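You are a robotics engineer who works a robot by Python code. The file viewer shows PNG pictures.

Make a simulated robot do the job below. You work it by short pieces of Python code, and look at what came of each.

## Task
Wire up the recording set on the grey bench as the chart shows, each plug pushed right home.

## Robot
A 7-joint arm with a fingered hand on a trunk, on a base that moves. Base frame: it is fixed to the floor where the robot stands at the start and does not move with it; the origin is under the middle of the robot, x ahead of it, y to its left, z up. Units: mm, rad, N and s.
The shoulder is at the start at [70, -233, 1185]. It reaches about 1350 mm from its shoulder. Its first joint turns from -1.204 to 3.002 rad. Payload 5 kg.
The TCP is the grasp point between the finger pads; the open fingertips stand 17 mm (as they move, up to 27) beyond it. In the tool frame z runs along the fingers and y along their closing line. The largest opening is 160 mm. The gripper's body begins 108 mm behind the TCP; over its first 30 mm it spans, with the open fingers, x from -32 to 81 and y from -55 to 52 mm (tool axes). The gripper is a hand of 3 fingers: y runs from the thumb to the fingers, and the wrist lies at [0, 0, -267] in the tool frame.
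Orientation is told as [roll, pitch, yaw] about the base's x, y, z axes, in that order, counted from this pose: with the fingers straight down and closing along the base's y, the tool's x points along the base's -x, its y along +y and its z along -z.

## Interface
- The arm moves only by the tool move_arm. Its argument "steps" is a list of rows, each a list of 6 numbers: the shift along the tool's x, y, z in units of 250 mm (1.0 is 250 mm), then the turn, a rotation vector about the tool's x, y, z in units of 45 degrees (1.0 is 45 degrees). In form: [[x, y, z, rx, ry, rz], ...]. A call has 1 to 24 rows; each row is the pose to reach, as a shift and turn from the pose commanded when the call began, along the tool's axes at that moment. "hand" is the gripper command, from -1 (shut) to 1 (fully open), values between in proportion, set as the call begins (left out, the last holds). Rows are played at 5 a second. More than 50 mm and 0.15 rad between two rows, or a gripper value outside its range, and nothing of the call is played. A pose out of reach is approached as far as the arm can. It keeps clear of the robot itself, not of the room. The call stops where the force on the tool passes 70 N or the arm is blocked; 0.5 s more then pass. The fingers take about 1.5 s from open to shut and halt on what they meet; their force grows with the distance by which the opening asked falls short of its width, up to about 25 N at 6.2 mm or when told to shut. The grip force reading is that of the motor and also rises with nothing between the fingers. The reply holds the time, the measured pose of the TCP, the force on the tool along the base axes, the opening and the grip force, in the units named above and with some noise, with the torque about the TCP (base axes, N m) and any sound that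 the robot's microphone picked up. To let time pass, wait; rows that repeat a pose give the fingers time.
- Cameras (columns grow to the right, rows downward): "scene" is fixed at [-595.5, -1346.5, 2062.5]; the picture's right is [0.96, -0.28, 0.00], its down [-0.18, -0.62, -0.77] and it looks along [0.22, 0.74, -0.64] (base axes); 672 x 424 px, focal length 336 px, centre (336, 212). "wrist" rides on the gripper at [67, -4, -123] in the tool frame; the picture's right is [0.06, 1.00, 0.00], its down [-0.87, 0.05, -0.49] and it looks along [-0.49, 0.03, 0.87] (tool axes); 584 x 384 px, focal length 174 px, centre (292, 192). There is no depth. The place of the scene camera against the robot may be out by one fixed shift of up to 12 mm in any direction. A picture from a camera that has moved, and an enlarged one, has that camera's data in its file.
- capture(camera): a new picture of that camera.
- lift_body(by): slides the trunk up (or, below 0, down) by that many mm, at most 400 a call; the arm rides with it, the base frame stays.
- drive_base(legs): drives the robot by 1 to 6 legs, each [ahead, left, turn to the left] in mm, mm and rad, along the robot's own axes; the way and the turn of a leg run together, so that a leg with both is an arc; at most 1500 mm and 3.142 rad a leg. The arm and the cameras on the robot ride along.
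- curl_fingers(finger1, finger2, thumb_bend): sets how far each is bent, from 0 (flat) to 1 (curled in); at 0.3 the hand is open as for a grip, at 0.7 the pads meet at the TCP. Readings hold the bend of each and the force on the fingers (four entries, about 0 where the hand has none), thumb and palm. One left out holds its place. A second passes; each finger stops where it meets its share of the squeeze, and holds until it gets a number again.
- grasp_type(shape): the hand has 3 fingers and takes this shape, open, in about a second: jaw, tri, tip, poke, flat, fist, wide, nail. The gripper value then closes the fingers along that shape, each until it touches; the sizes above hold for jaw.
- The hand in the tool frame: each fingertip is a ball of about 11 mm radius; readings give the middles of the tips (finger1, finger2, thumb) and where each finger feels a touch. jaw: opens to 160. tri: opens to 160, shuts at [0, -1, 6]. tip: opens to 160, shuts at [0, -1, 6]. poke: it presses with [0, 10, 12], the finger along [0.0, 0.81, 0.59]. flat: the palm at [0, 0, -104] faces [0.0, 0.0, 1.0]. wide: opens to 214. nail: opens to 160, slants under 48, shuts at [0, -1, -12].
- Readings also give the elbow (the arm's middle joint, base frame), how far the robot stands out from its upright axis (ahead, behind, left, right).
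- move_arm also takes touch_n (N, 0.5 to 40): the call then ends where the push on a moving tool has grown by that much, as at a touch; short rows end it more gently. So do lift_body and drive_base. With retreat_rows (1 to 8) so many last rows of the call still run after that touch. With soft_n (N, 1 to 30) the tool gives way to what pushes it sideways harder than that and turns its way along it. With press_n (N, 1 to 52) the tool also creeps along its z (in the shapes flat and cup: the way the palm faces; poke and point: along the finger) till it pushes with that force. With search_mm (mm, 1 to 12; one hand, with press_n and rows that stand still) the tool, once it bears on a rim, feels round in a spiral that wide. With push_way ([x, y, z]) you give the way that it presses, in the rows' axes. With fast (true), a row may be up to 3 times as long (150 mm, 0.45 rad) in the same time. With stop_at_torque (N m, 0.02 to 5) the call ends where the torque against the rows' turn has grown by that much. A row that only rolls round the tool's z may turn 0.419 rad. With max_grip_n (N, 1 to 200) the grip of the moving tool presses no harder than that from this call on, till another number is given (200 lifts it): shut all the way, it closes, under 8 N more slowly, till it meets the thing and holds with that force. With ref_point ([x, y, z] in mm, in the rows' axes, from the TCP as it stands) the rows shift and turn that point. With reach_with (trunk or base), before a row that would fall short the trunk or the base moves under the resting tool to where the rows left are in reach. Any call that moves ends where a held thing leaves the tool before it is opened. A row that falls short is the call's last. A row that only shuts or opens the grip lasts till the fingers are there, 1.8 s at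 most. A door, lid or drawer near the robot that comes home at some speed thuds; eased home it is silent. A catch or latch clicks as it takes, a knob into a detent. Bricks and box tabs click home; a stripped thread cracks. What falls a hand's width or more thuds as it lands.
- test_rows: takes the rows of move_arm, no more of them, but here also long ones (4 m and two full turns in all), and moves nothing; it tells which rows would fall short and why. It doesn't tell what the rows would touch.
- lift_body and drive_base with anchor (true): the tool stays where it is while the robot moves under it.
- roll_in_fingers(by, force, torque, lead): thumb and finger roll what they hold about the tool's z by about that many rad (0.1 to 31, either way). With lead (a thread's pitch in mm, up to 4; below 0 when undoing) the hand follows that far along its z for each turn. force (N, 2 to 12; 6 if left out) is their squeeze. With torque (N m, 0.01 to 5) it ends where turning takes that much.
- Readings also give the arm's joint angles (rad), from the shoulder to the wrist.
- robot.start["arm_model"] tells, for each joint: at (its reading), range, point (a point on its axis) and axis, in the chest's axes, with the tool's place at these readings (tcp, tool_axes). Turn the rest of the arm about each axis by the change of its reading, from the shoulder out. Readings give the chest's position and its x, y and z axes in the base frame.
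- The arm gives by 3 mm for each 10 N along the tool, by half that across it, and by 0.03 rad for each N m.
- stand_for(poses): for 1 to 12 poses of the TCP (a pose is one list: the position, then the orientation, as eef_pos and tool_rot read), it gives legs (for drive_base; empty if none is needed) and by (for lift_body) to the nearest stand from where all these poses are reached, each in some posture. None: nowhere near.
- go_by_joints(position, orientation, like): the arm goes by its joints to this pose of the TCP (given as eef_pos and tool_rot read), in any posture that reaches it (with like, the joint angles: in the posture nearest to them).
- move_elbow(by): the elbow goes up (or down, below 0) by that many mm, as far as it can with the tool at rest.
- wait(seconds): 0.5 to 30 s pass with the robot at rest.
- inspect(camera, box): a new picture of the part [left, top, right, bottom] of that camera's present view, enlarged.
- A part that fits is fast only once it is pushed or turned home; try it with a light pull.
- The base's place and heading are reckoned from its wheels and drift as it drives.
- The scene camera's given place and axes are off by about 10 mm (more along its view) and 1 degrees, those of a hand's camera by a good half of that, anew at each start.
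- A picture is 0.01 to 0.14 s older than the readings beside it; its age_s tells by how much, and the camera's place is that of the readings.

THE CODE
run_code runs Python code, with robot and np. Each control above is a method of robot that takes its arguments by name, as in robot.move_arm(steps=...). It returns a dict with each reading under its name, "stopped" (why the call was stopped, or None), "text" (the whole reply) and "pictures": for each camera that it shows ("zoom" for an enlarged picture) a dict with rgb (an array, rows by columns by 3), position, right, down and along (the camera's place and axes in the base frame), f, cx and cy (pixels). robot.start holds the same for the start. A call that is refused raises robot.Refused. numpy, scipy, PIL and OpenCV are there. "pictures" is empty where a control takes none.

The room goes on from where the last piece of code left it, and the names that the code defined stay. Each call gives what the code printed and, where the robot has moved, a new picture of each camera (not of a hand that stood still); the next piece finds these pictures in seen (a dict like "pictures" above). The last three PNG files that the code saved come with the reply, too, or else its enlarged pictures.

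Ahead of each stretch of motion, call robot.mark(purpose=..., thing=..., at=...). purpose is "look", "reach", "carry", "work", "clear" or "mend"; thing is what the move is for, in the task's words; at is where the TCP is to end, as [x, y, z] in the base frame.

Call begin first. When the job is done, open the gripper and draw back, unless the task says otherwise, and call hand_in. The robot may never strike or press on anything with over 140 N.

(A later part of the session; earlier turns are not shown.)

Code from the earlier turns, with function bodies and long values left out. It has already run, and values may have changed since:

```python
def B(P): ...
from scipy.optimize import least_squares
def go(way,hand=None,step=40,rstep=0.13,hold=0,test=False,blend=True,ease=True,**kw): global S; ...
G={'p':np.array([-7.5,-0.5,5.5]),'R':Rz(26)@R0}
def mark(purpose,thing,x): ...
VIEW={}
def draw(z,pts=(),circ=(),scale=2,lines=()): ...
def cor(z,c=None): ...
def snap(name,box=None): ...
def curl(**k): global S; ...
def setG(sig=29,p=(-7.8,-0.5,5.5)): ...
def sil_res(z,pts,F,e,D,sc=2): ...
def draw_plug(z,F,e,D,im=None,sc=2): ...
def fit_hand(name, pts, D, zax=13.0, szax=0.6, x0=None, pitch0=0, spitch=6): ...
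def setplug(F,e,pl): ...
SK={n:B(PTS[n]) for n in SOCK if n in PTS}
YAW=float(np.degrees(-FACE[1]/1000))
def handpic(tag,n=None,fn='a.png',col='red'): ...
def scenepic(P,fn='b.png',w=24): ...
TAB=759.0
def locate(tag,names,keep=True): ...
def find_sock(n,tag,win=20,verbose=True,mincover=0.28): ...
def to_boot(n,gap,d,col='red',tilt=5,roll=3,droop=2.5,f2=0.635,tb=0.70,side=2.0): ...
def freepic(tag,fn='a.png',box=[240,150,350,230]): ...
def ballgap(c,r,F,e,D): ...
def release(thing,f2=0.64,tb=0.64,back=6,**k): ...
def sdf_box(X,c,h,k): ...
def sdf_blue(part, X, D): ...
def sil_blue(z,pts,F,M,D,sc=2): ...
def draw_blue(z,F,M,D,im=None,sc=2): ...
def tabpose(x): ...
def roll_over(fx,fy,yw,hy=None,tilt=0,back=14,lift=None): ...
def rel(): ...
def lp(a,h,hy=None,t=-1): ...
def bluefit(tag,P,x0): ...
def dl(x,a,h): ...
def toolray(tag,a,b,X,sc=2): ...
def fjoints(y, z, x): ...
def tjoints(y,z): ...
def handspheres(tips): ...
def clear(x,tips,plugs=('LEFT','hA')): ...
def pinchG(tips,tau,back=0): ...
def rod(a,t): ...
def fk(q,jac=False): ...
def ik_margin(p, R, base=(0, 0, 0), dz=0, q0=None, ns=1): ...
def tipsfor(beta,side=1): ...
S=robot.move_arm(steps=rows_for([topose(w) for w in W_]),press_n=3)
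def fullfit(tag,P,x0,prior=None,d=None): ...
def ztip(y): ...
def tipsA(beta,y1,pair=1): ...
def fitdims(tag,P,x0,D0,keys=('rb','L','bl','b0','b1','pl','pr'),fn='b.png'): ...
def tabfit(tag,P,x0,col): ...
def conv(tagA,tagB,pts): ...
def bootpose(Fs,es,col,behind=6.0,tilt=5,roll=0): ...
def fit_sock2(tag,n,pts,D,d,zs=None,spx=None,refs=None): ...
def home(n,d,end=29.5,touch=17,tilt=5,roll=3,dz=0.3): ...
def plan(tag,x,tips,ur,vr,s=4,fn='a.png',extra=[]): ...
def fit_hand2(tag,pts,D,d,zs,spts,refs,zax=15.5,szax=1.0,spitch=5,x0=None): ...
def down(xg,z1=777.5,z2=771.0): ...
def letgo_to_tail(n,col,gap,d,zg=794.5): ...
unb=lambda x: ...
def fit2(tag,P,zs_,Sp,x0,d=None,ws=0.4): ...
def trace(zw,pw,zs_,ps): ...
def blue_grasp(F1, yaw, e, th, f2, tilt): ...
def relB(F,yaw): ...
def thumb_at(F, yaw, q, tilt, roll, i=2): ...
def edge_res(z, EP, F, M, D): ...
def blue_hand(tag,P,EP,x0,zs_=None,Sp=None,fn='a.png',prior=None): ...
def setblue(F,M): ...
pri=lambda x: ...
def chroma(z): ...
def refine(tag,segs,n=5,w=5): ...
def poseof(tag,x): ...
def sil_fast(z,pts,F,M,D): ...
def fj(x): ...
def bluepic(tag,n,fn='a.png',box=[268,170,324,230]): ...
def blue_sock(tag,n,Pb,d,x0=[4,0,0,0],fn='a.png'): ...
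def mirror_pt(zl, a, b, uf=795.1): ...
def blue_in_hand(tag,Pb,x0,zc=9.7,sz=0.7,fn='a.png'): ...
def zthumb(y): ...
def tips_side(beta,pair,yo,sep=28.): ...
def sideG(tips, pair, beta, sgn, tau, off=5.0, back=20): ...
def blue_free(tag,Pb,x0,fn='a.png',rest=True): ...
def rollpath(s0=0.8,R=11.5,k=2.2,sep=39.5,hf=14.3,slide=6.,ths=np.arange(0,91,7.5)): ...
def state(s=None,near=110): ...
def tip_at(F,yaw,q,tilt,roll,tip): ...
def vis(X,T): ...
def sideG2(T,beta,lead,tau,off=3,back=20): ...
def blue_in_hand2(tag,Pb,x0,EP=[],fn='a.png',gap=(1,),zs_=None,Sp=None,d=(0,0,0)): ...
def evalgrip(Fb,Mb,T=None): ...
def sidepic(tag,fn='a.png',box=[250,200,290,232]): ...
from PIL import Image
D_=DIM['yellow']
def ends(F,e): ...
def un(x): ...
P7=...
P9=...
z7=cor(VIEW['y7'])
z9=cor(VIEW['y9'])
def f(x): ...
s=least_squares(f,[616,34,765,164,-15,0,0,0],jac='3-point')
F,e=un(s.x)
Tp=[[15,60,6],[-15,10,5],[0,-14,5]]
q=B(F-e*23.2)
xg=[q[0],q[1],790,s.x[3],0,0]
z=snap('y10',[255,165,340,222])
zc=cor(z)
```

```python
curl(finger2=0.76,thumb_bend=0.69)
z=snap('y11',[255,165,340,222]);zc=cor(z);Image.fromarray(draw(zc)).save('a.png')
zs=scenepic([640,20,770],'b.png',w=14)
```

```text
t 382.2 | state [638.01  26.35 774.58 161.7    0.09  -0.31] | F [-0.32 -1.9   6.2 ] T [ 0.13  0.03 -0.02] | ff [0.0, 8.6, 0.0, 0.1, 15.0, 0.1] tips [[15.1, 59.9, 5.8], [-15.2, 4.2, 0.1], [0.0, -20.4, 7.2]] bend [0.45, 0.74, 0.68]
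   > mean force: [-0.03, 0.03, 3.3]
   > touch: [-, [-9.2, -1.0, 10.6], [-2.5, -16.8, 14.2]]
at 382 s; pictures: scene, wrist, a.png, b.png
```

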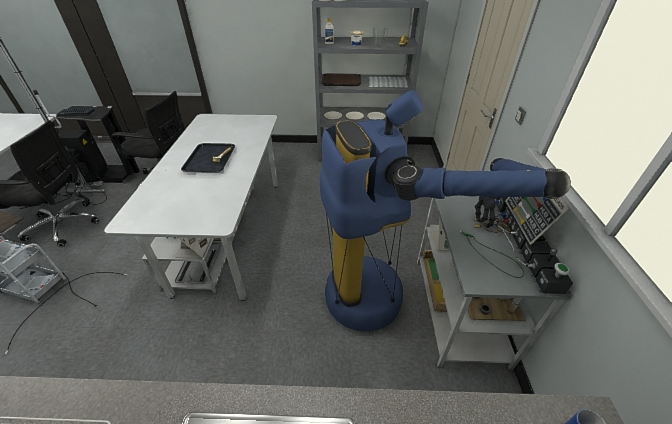

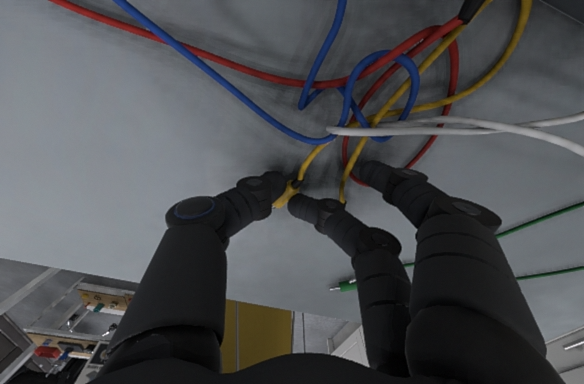

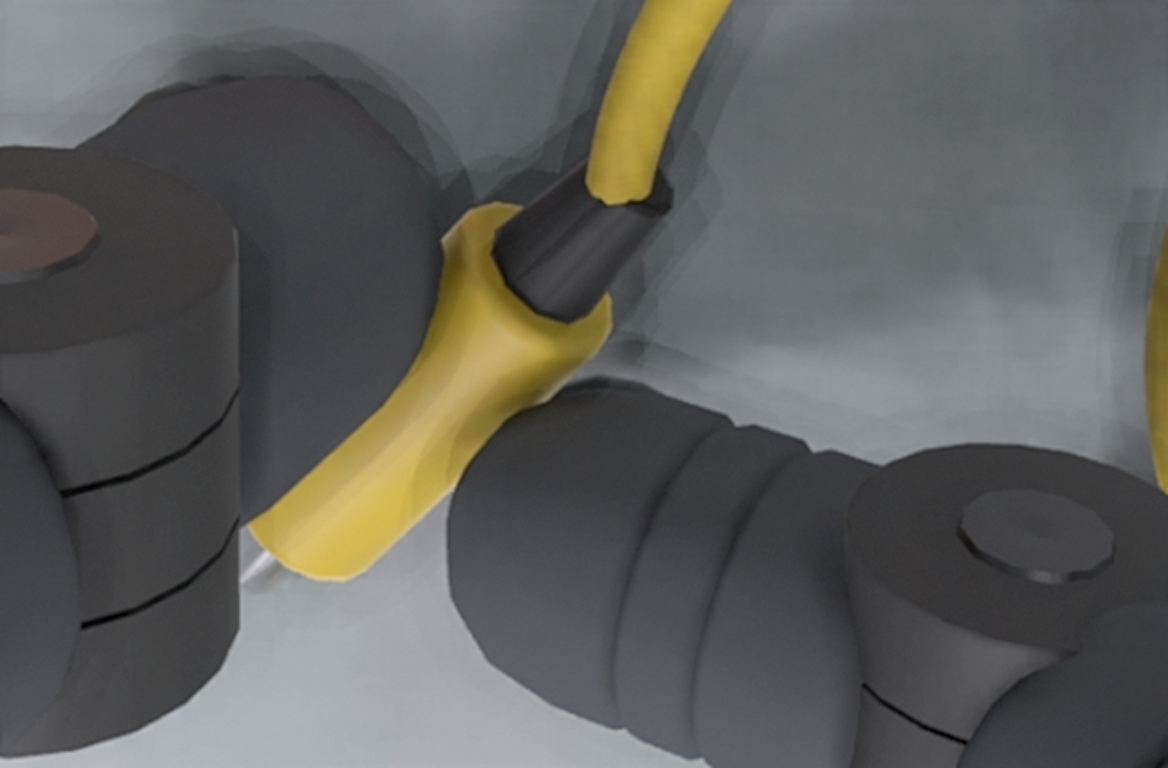

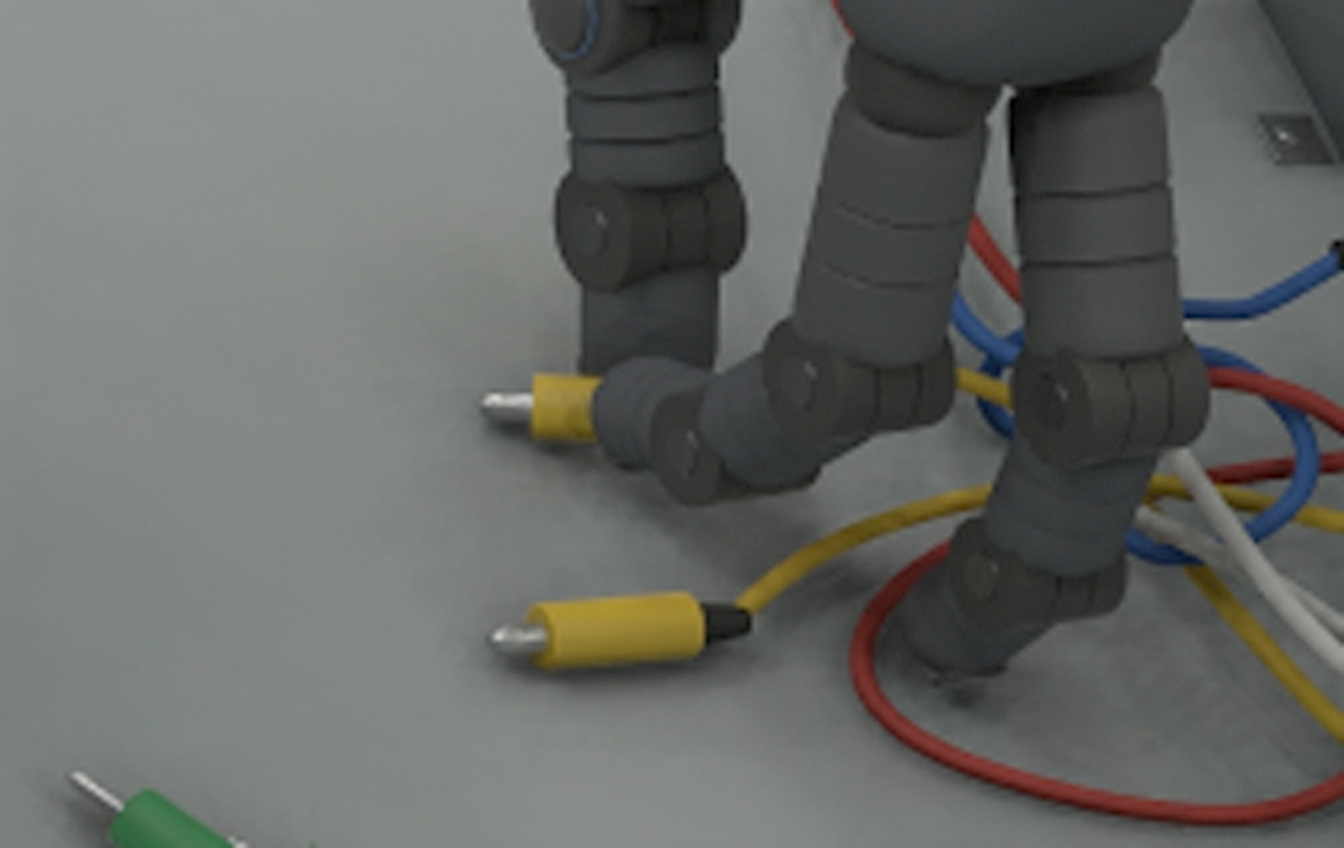

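```python
mark('carry','yellow plug',[765,-161,803,0,0,0])
x=state()
go([[x[0]-1,x[1],x[2]+8,x[3],0,0],[x[0]-6,x[1]+1.5,x[2]+19,x[3],0,0]],step=6,hold=1)
z=snap('y12',[255,165,340,222]);zc=cor(z);Image.fromarray(draw(zc)).save('a.png')
zs=scenepic([635,20,785],'b.png',w=14)
```

```text
t 383.7 | state [630.66  28.75 792.14 161.65   0.02  -0.1 ] | F [ 0.35 -0.73  1.2 ] T [-0.02 -0.01  0.01] | ff [0.0, 9.2, 0.0, 0.0, 9.0, 0.0] tips [[15.1, 59.9, 5.8], [-15.8, 1.2, -1.7], [-0.5, -23.1, 7.6]] bend [0.45, 0.75, 0.68]
   > touch: [-, [-9.8, -4.5, 8.7], [-3.9, -14.9, 10.1]]
at 384 s; pictures: scene, wrist, a.png, b.png
```

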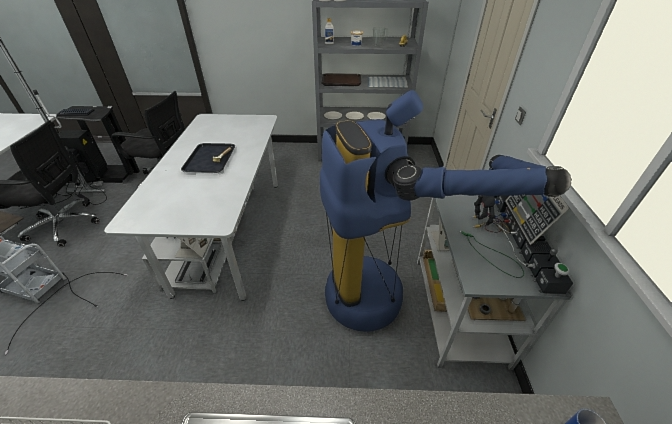

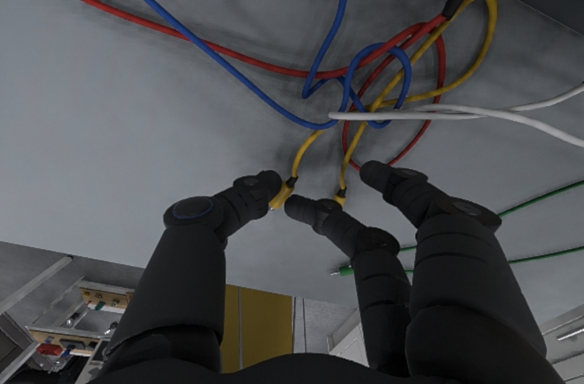

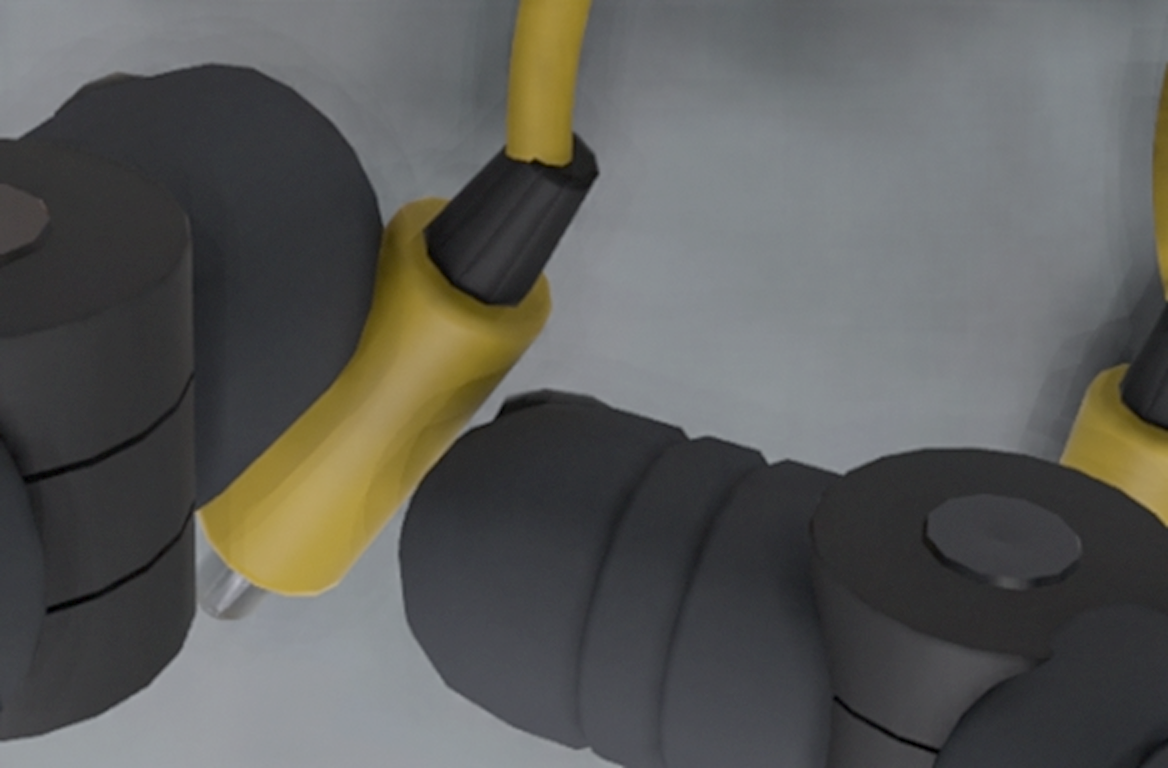

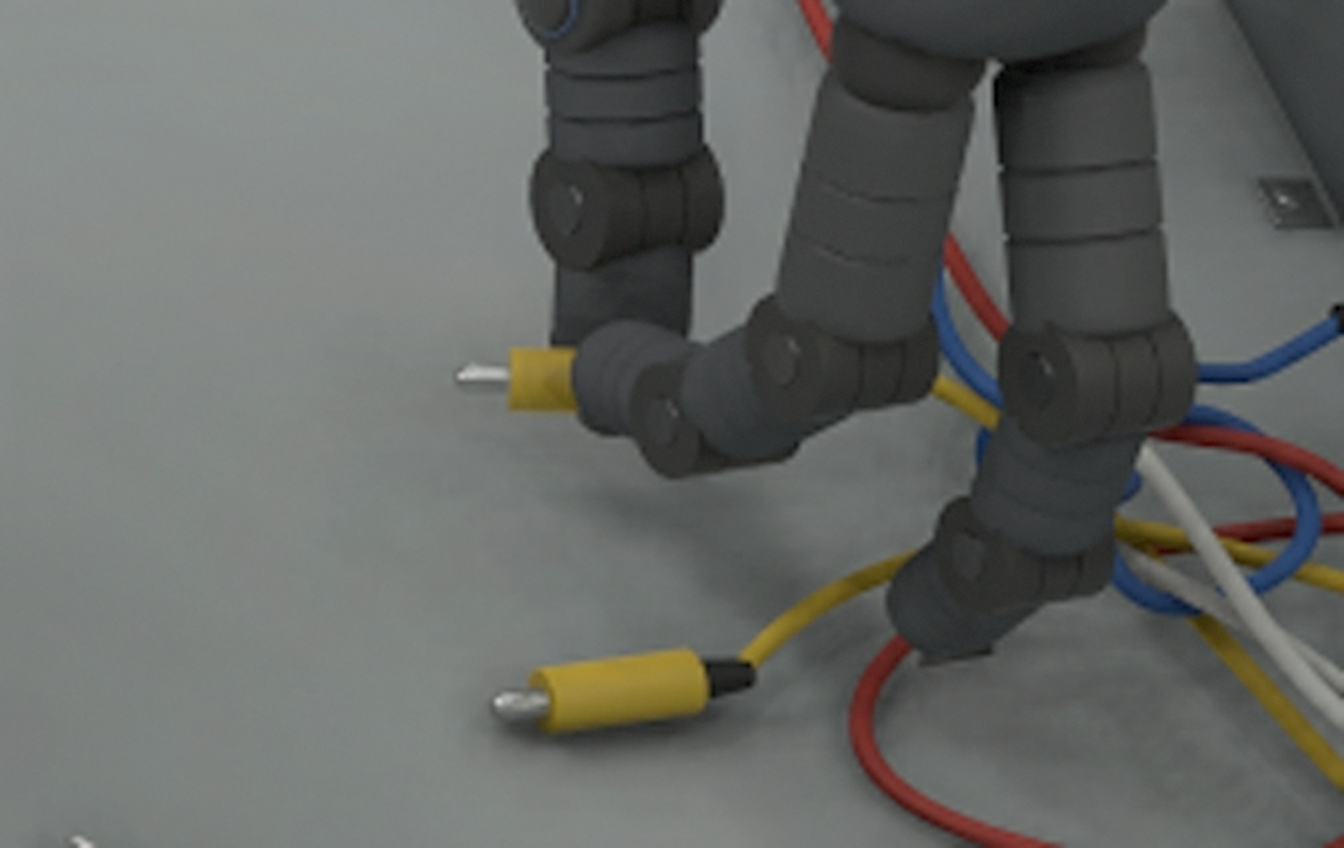

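```python
P12={'body':[(388,225),(405,205),(430,198),(550,298),(545,328),(500,388),(440,462),(385,532),(342,583),(310,595),(270,590),(215,548),(200,515)],'pin':[(202,600),(215,617),(238,617),(258,600)],'boot':[(598,168),(570,232),(535,283),(470,188),(500,153)]}
Fh,eh,im=fit_hand('y12',P12,D_,zax=9.6,szax=0.6,pitch0=-8,spitch=10,x0=[-25,-22,12,33,-8]);Image.fromarray(im).save('a.png')
setG(33,(-7,-9.5,9.5));x=state();print(x)
go([[590,30,796,165,0,0],[535,18,803,165,0,0]],step=8,touch_n=4,hold=1)
z=snap('y13',[255,165,340,222]);zc=cor(z);p,R=zc['pose'];Image.fromarray(draw_plug(zc,p+R@Fh,R@eh,D_)).save('b.png')
zs=scenepic([660,-10,780],'c.png',w=34)
```

```text
front [-23.54 -18.87  13.15] skew,pitch [ 28.42 -12.18] sd [0.29 0.08 0.4  0.21 0.49] tip [-31.28 -23.06  15.05] res [ 0.05  0.14  0.1  -0.14 -0.07  0.11  0.16  0.29  0.27  0.08  0.04  0.02
  0.05 -0.19  0.11 -0.12 -0.44  0.05  0.15 -0.18 -0.15  0.12]
finger2 behind front 19.129503157002226 thumb 19.017169347583028 axis dist [np.float64(17.819078814662646), np.float64(14.766914139049627)]
[629.77  34.93 788.05 161.65   0.02  -0.1 ]
t 388.4 | state [536.5   16.28 805.22 165.27   0.     0.33] | F [ 1.11 -0.48 -1.3 ] T [ 0.03 -0.02 -0.01] | ff [0.1, 9.0, 0.1, 0.0, 8.9, 0.0] tips [[15.1, 59.9, 5.8], [-15.8, 1.2, -1.7], [0.0, -23.6, 8.7]] bend [0.45, 0.75, 0.68]
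   > touch: [-, [-9.0, -3.4, 9.0], [-3.6, -15.1, 10.4]]
at 388 s; pictures: scene, wrist, a.png, b.png, c.png
```

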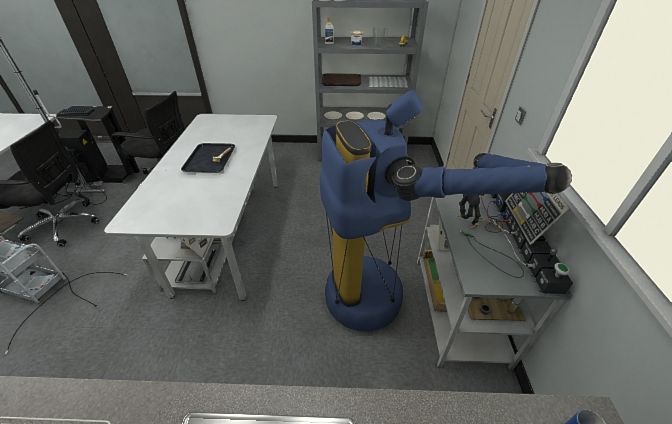

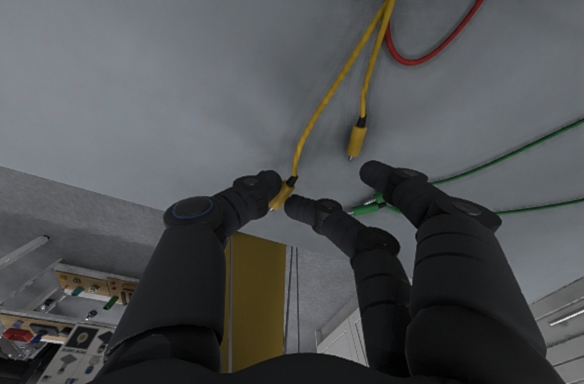

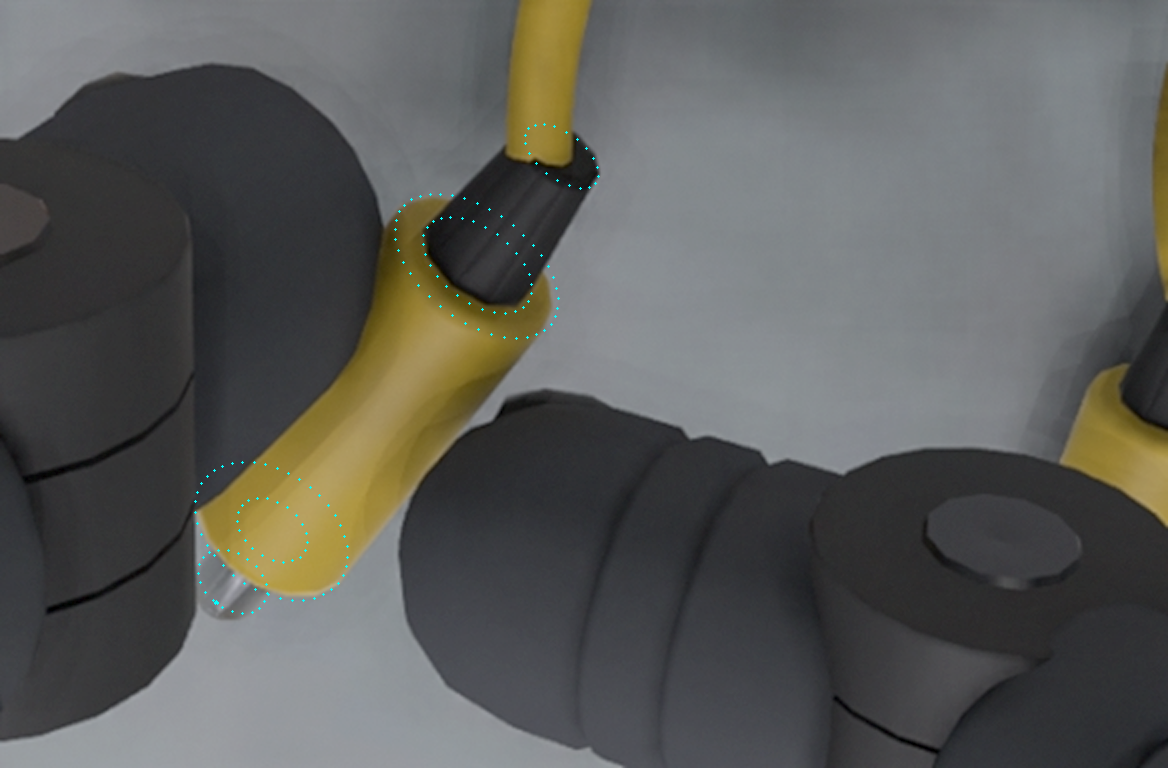

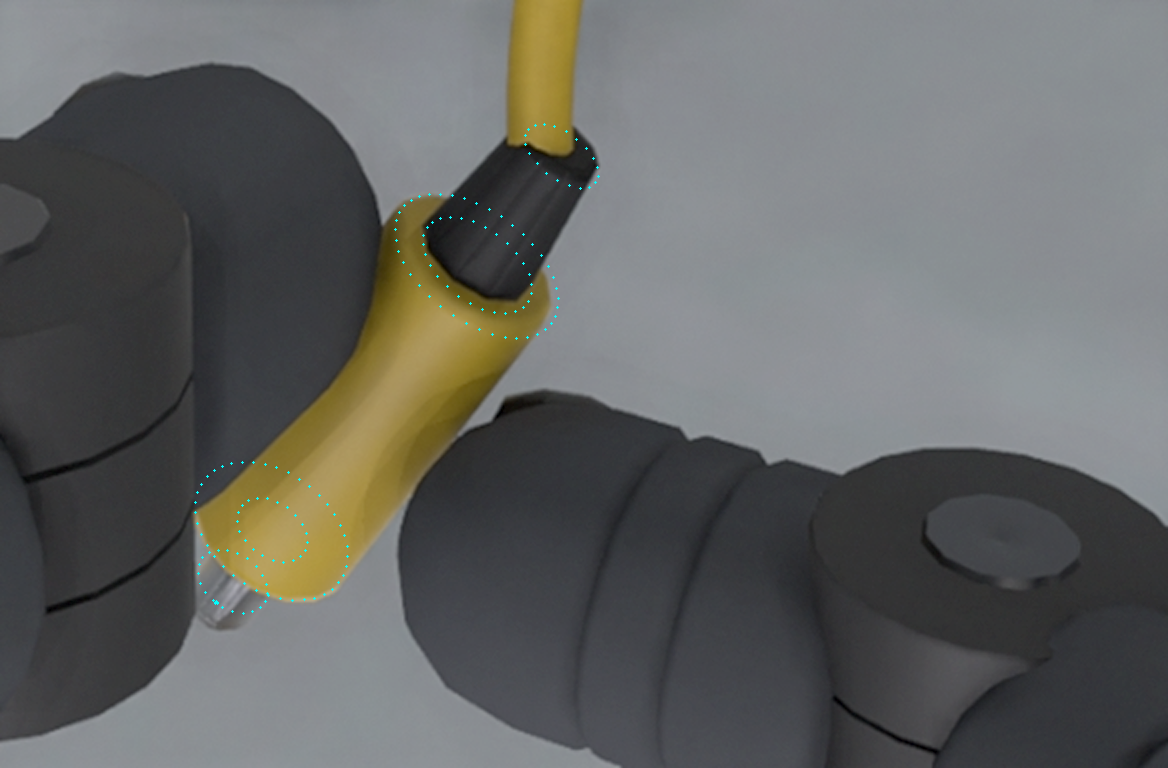

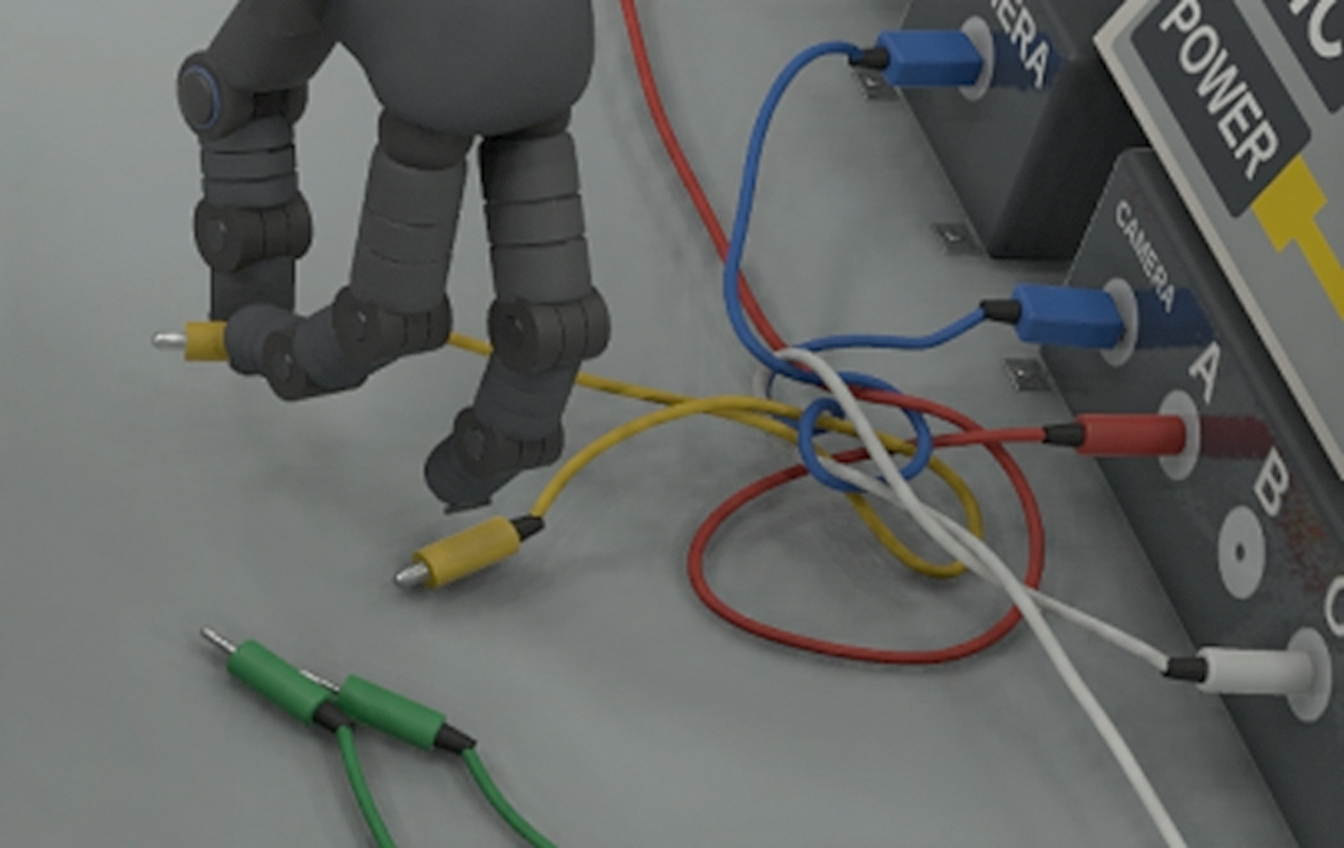

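```python
go([[495,5,818,160,0,0],[462,-12,842,145,0,0]],step=8,touch_n=4,hold=1)
z=snap('y14',[255,165,340,222]);zc=cor(z);p,R=zc['pose'];Image.fromarray(draw_plug(zc,p+R@Fh,R@eh,D_)).save('b.png')
zs=scenepic([620,-10,790],'c.png',w=40)
```

```text
t 391.5 | state [483.11   0.31 824.44 154.4    0.18  -0.11] | F [ 0.85 -0.35 -0.7 ] T [-0.03  0.01 -0.02] | ff [0.1, 8.7, 0.0, 0.0, 8.9, 0.1] tips [[15.1, 59.9, 5.8], [-15.1, -0.3, -2.5], [-0.1, -24.1, 9.1]] bend [0.45, 0.75, 0.68]
   > touch: [-, [-8.6, -5.4, 9.2], [-4.4, -15.1, 10.1]]
   > out of reach, approached as far as the arm can: row 9 (row 9: joint 4 at its end (1 is at the shoulder); short by 6.0 mm and 0.017 rad)
at 392 s; pictures: scene, wrist, b.png, c.png
```

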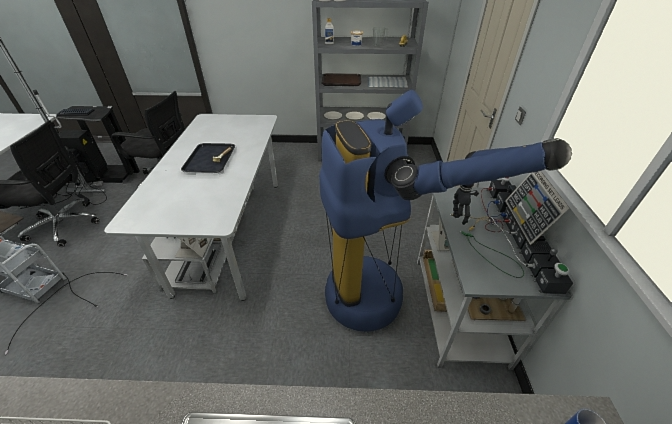

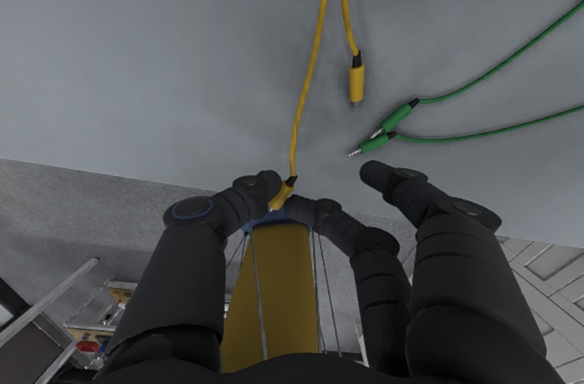

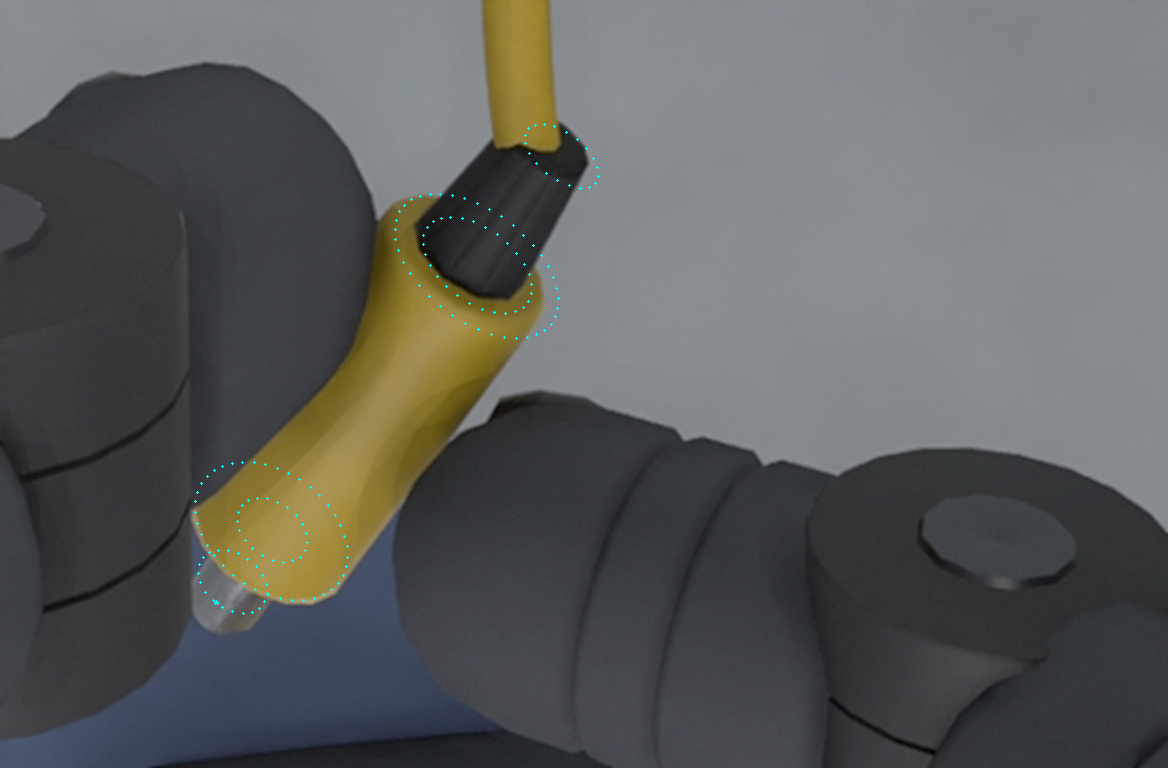

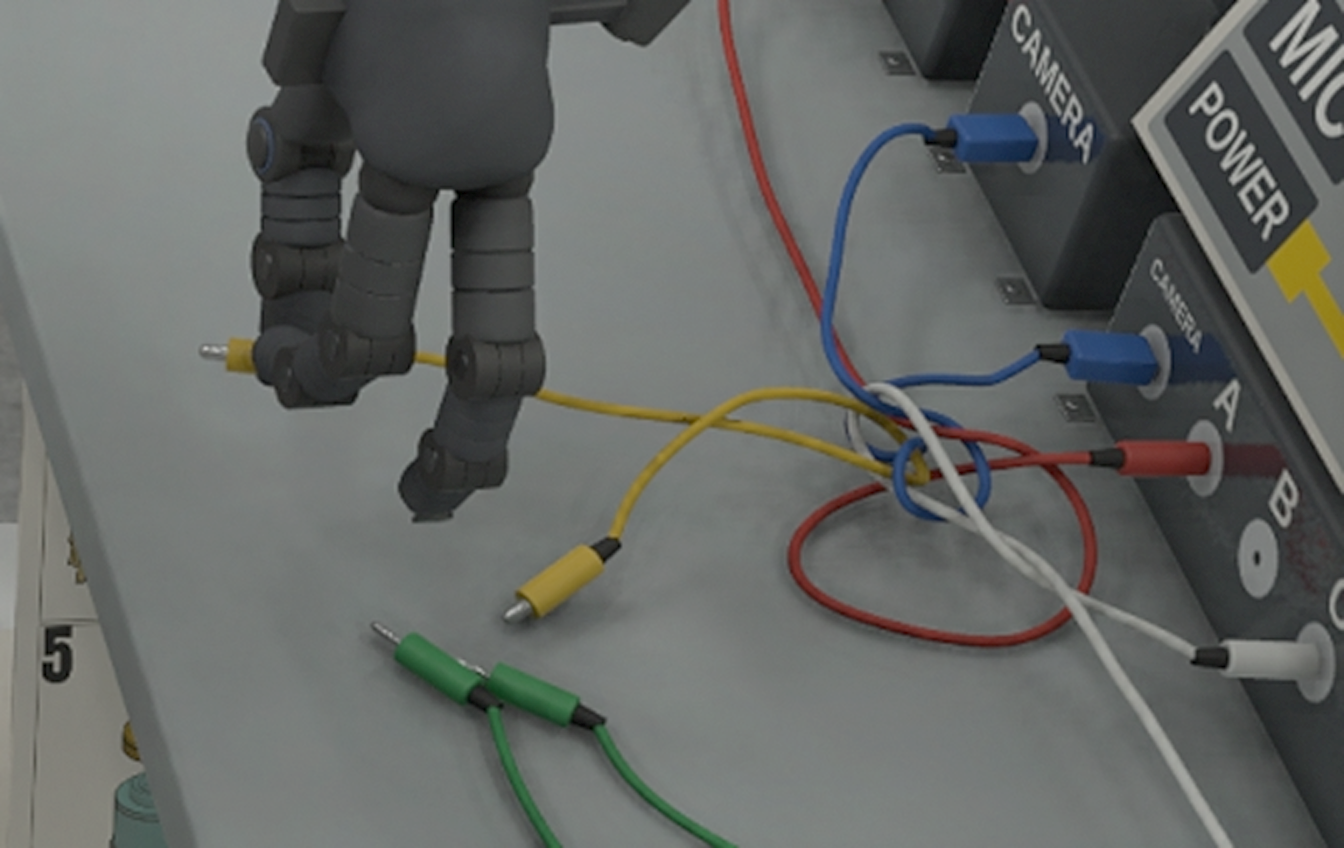

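```python
w=[[505,50,865,145,0,0],[515,125,930,130,0,0]]
go(w,step=16,test=True)
```

```text
12 every row is in reach
fingertips at the last pose, as now bent (base frame): [[507.0, -111.0, 934.0], [517.0, -45.0, 941.0], [543.0, -34.0, 930.0]]
at 392 s; pictures: scene, wrist
```

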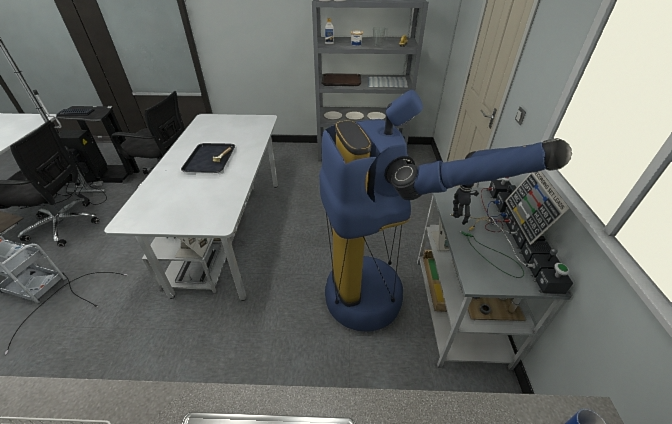

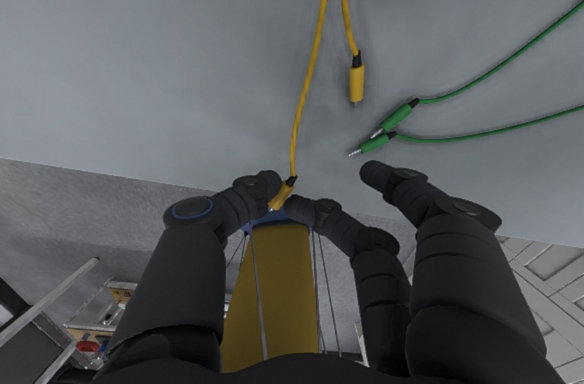

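```python
go(w,step=16,touch_n=4,hold=1)
z=snap('y15',[255,165,340,222]);zc=cor(z);p,R=zc['pose'];Image.fromarray(draw_plug(zc,p+R@Fh,R@eh,D_)).save('b.png')
zs=scenepic([620,20,830],'c.png',w=50)
```

```text
t 398.5 | state [514.59 127.48 930.54 130.34  -0.01  -0.08] | F [ 0.51 -0.25  0.5 ] T [-0.01 -0.01  0.  ] | ff [0.1, 9.0, 0.0, 0.0, 9.1, 0.1] tips [[15.1, 59.9, 5.8], [-15.1, -0.3, -2.5], [-0.1, -24.1, 9.1]] bend [0.45, 0.75, 0.68]
   > touch: [-, [-8.5, -4.1, 8.8], [-4.2, -14.6, 10.3]]
at 399 s; pictures: scene, wrist, b.png, c.png
```

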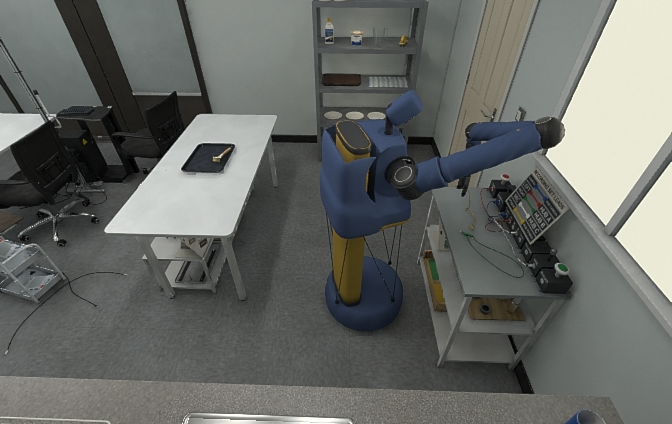

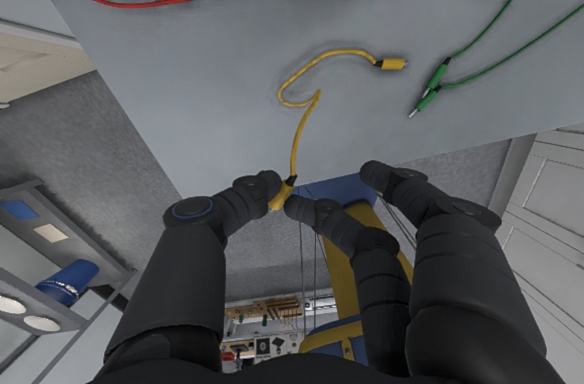

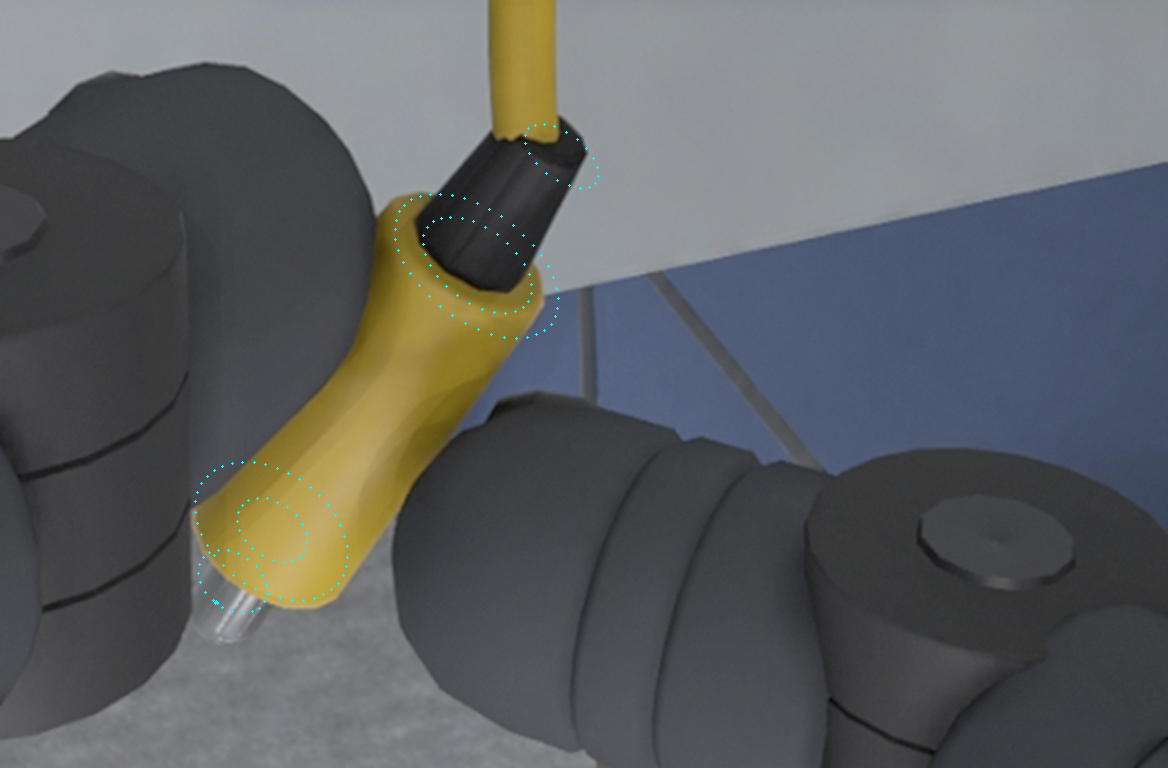

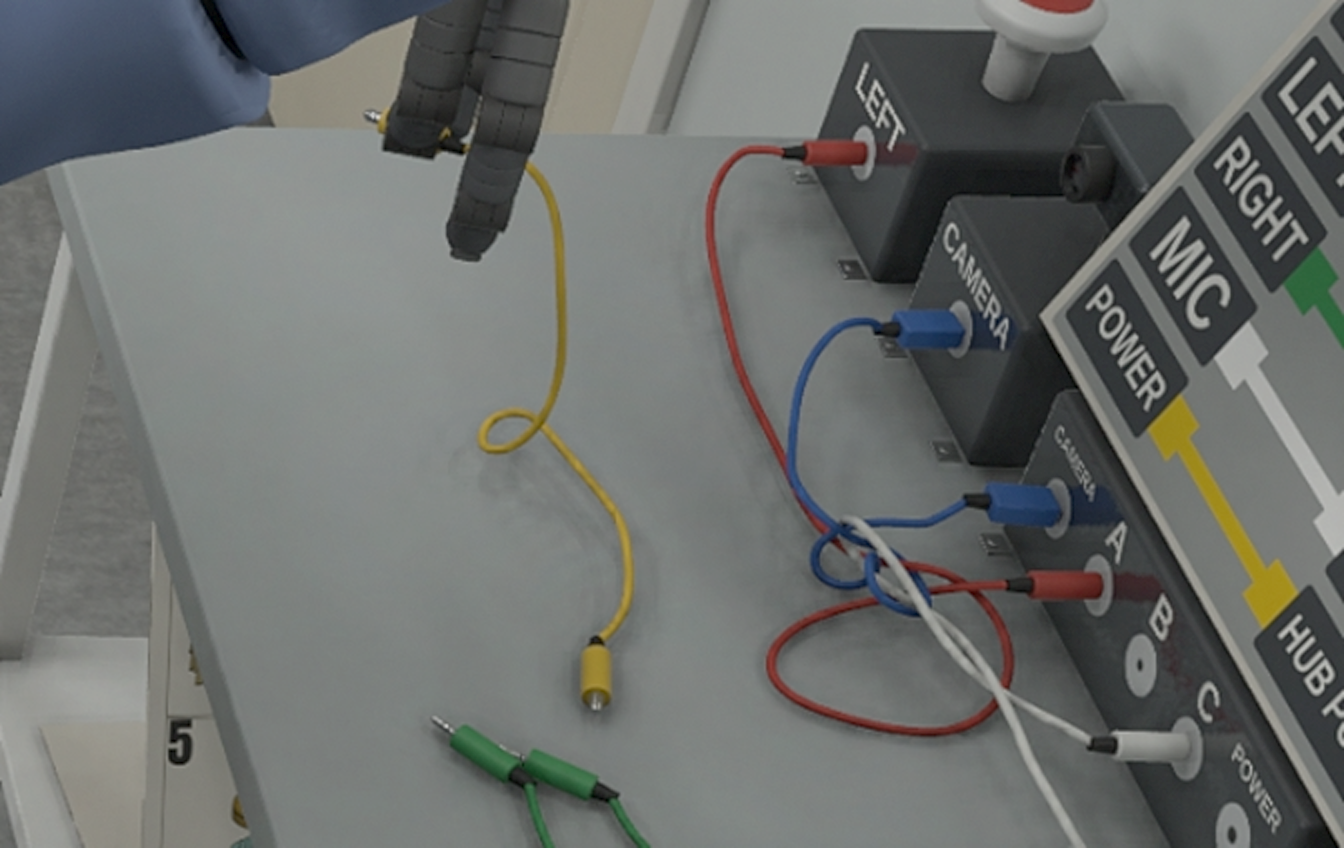

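```python
P15={'body':[(383,218),(400,200),(422,192),(543,285),(540,315),(495,380),(440,460),(385,535),(340,597),(305,609),(265,600),(212,557),(194,520)],'pin':[(196,622),(210,641),(238,640),(262,613)],'boot':[(587,152),(562,215),(528,272),(460,178),(490,140)]}
Fh,eh,im=fit_hand('y15',P15,D_,zax=9.6,szax=0.4,pitch0=-8,spitch=10,x0=[-25,-22,12,33,-8]);Image.fromarray(im).save('a.png')
setplug(Fh,eh,9.0);x=state();print(x)
k=SK['hP']
for du in (-9,0,4,5.5,9):
    print(du,clear([k[0]+du,k[1],k[2],YAW,0,0],S['fingertips'],plugs=('hC',)))
w=[[595,10,915,85,0,0],[680,-115,880,35,0,0],[765,-158,845,3,0,0],[k[0]-11,k[1],822,YAW,0,0]]
for q in w:print(clear(q,S['fingertips'],plugs=('hC',)))
go(w,step=32,rstep=0.14,test=True)
```

```text
front [-24.13 -19.03  11.91] skew,pitch [27.32 -6.97] sd [0.2  0.07 0.28 0.2  0.48] tip [-32.07 -23.13  13.  ] res [-0.04  0.    0.18 -0.12 -0.1   0.01  0.19  0.18  0.26  0.12 -0.03 -0.15
  0.09 -0.13  0.17 -0.09 -0.41 -0.06  0.12 -0.17 -0.15  0.08]
finger2 behind front 18.246444192875707 thumb 19.226495960388583 axis dist [np.float64(17.522818801445904), np.float64(15.544822720996766)]
G tip [-32.07 -23.13  13.  ] skew 27.31681654635876 pitch -6.968496936654563
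[494.49 147.73 927.03 136.02  -6.99  -0.08]
-9 {'table': (28.8, 'f10'), 'box': (17.0, 'th1'), 'hC': (5.2, 'f21'), 'chart': (19.2, 'th1')}
0 {'table': (28.8, 'f10'), 'box': (8.4, 'th1'), 'hC': (4.9, 'f21'), 'chart': (10.8, 'th1')}
4 {'table': (28.8, 'f10'), 'box': (4.6, 'th1'), 'hC': (4.9, 'f21'), 'chart': (7.0, 'th1')}
5.5 {'table': (28.8, 'f10'), 'box': (3.3, 'th1'), 'hC': (4.9, 'f21'), 'chart': (5.6, 'th1')}
9 {'table': (28.8, 'f10'), 'box': (0.2, 'th1'), 'hC': (4.9, 'f21'), 'chart': (2.4, 'th1')}
{'table': (142.5, 'f10'), 'box': (190.1, 'th0'), 'chart': (181.3, 'th1'), 'hC': (184.5, 'th0')}
{'table': (107.5, 'f10'), 'box': (123.9, 'th0'), 'chart': (121.3, 'th1'), 'hC': (100.6, 'th0')}
{'table': (72.5, 'f10'), 'box': (46.2, 'th0'), 'chart': (47.1, 'th0'), 'hC': (48.1, 'f20')}
{'table': (49.5, 'f10'), 'box': (24.2, 'th0'), 'hC': (23.6, 'f20'), 'chart': (24.4, 'th0')}
19 every row is in reach
fingertips at the last pose, as now bent (base frame): [[633.0, -328.0, 820.0], [670.0, -382.0, 834.0], [661.0, -408.0, 823.0]]
at 399 s; pictures: scene, wrist, a.png
```

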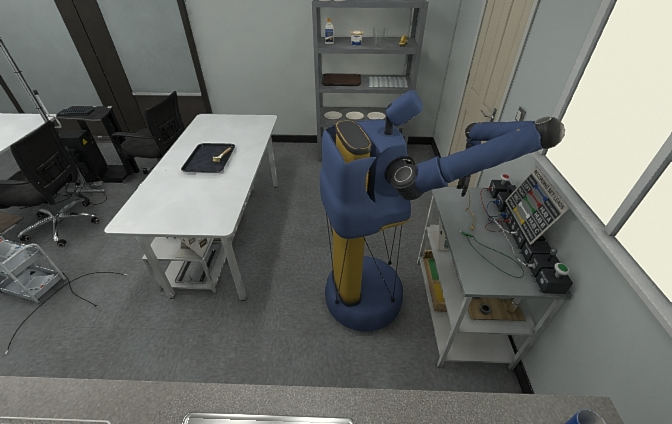

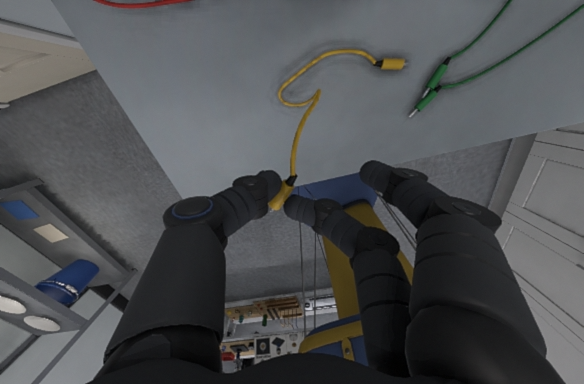

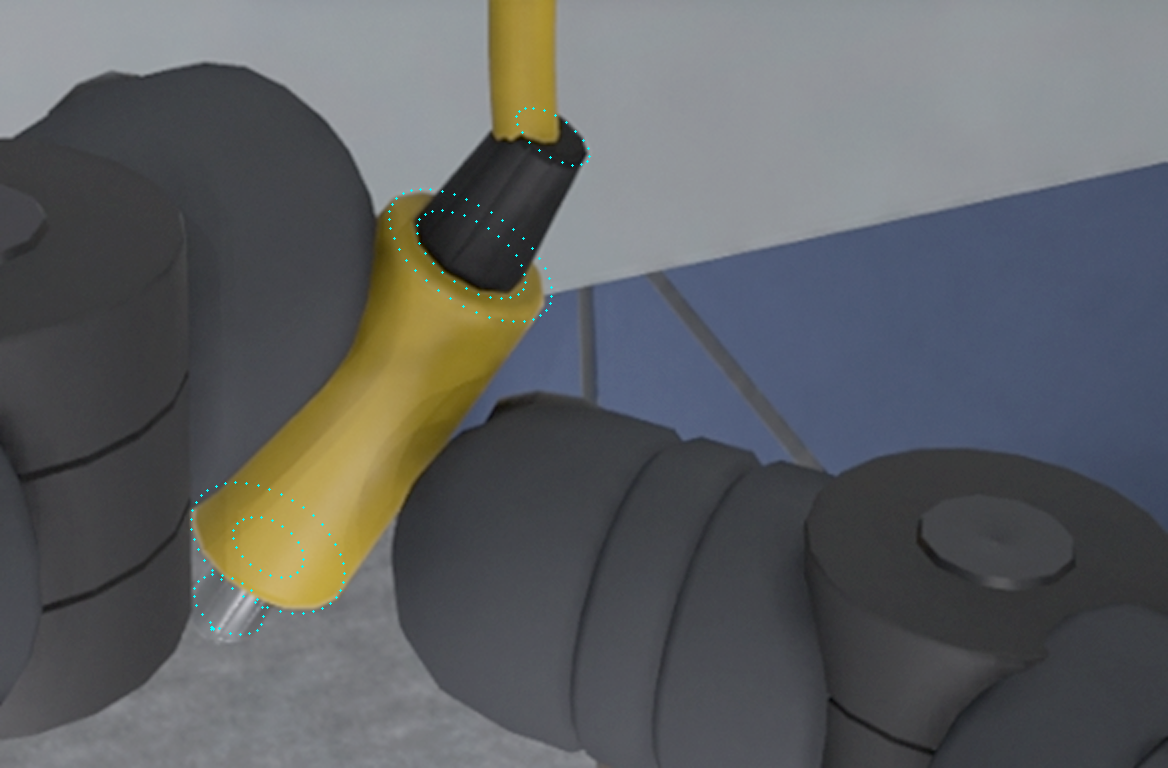

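```python
mark('carry','yellow plug',[k[0]+5,k[1],k[2],YAW,0,0])
w[-1]=[k[0]-10,k[1],814,YAW,0,0]
go(w,step=32,rstep=0.14,hold=2)
d=locate('y16',['hP','POW','hB'],keep=False)
handpic('y17','hP',col='yellow')
zs=scenepic([700,-120,790],'c.png',w=40)
```

```text
t 403.5 | state [ 783.72 -164.71  813.12    0.23   -0.15   -0.27] | F [ 0.41 -0.92 -0.6 ] T [ 0.01 -0.01  0.  ] | ff [0.1, 9.0, 0.0, 0.1, 9.0, 0.0] tips [[15.1, 59.9, 5.8], [-15.1, -0.3, -2.5], [-0.1, -24.1, 9.1]] bend [0.45, 0.75, 0.68]
   > mean force: [0.47, -0.05, -0.09]
   > touch: [-, [-9.0, -5.5, 9.2], [-3.8, -15.1, 9.7]]
   hP offset v,z [ 0.06 -0.19] cover 0.47
   POW offset v,z [-0.5  -0.38] cover 1.0
   hB offset v,z [-0.14  0.21] cover 0.28
pose correction [ 0.36  0.21 -0.11] res(sig) [-0.3  -0.29  0.21  0.34] => ref [ 784.08 -164.5   813.  ]
at 404 s; pictures: scene, wrist, a.png, c.png
```

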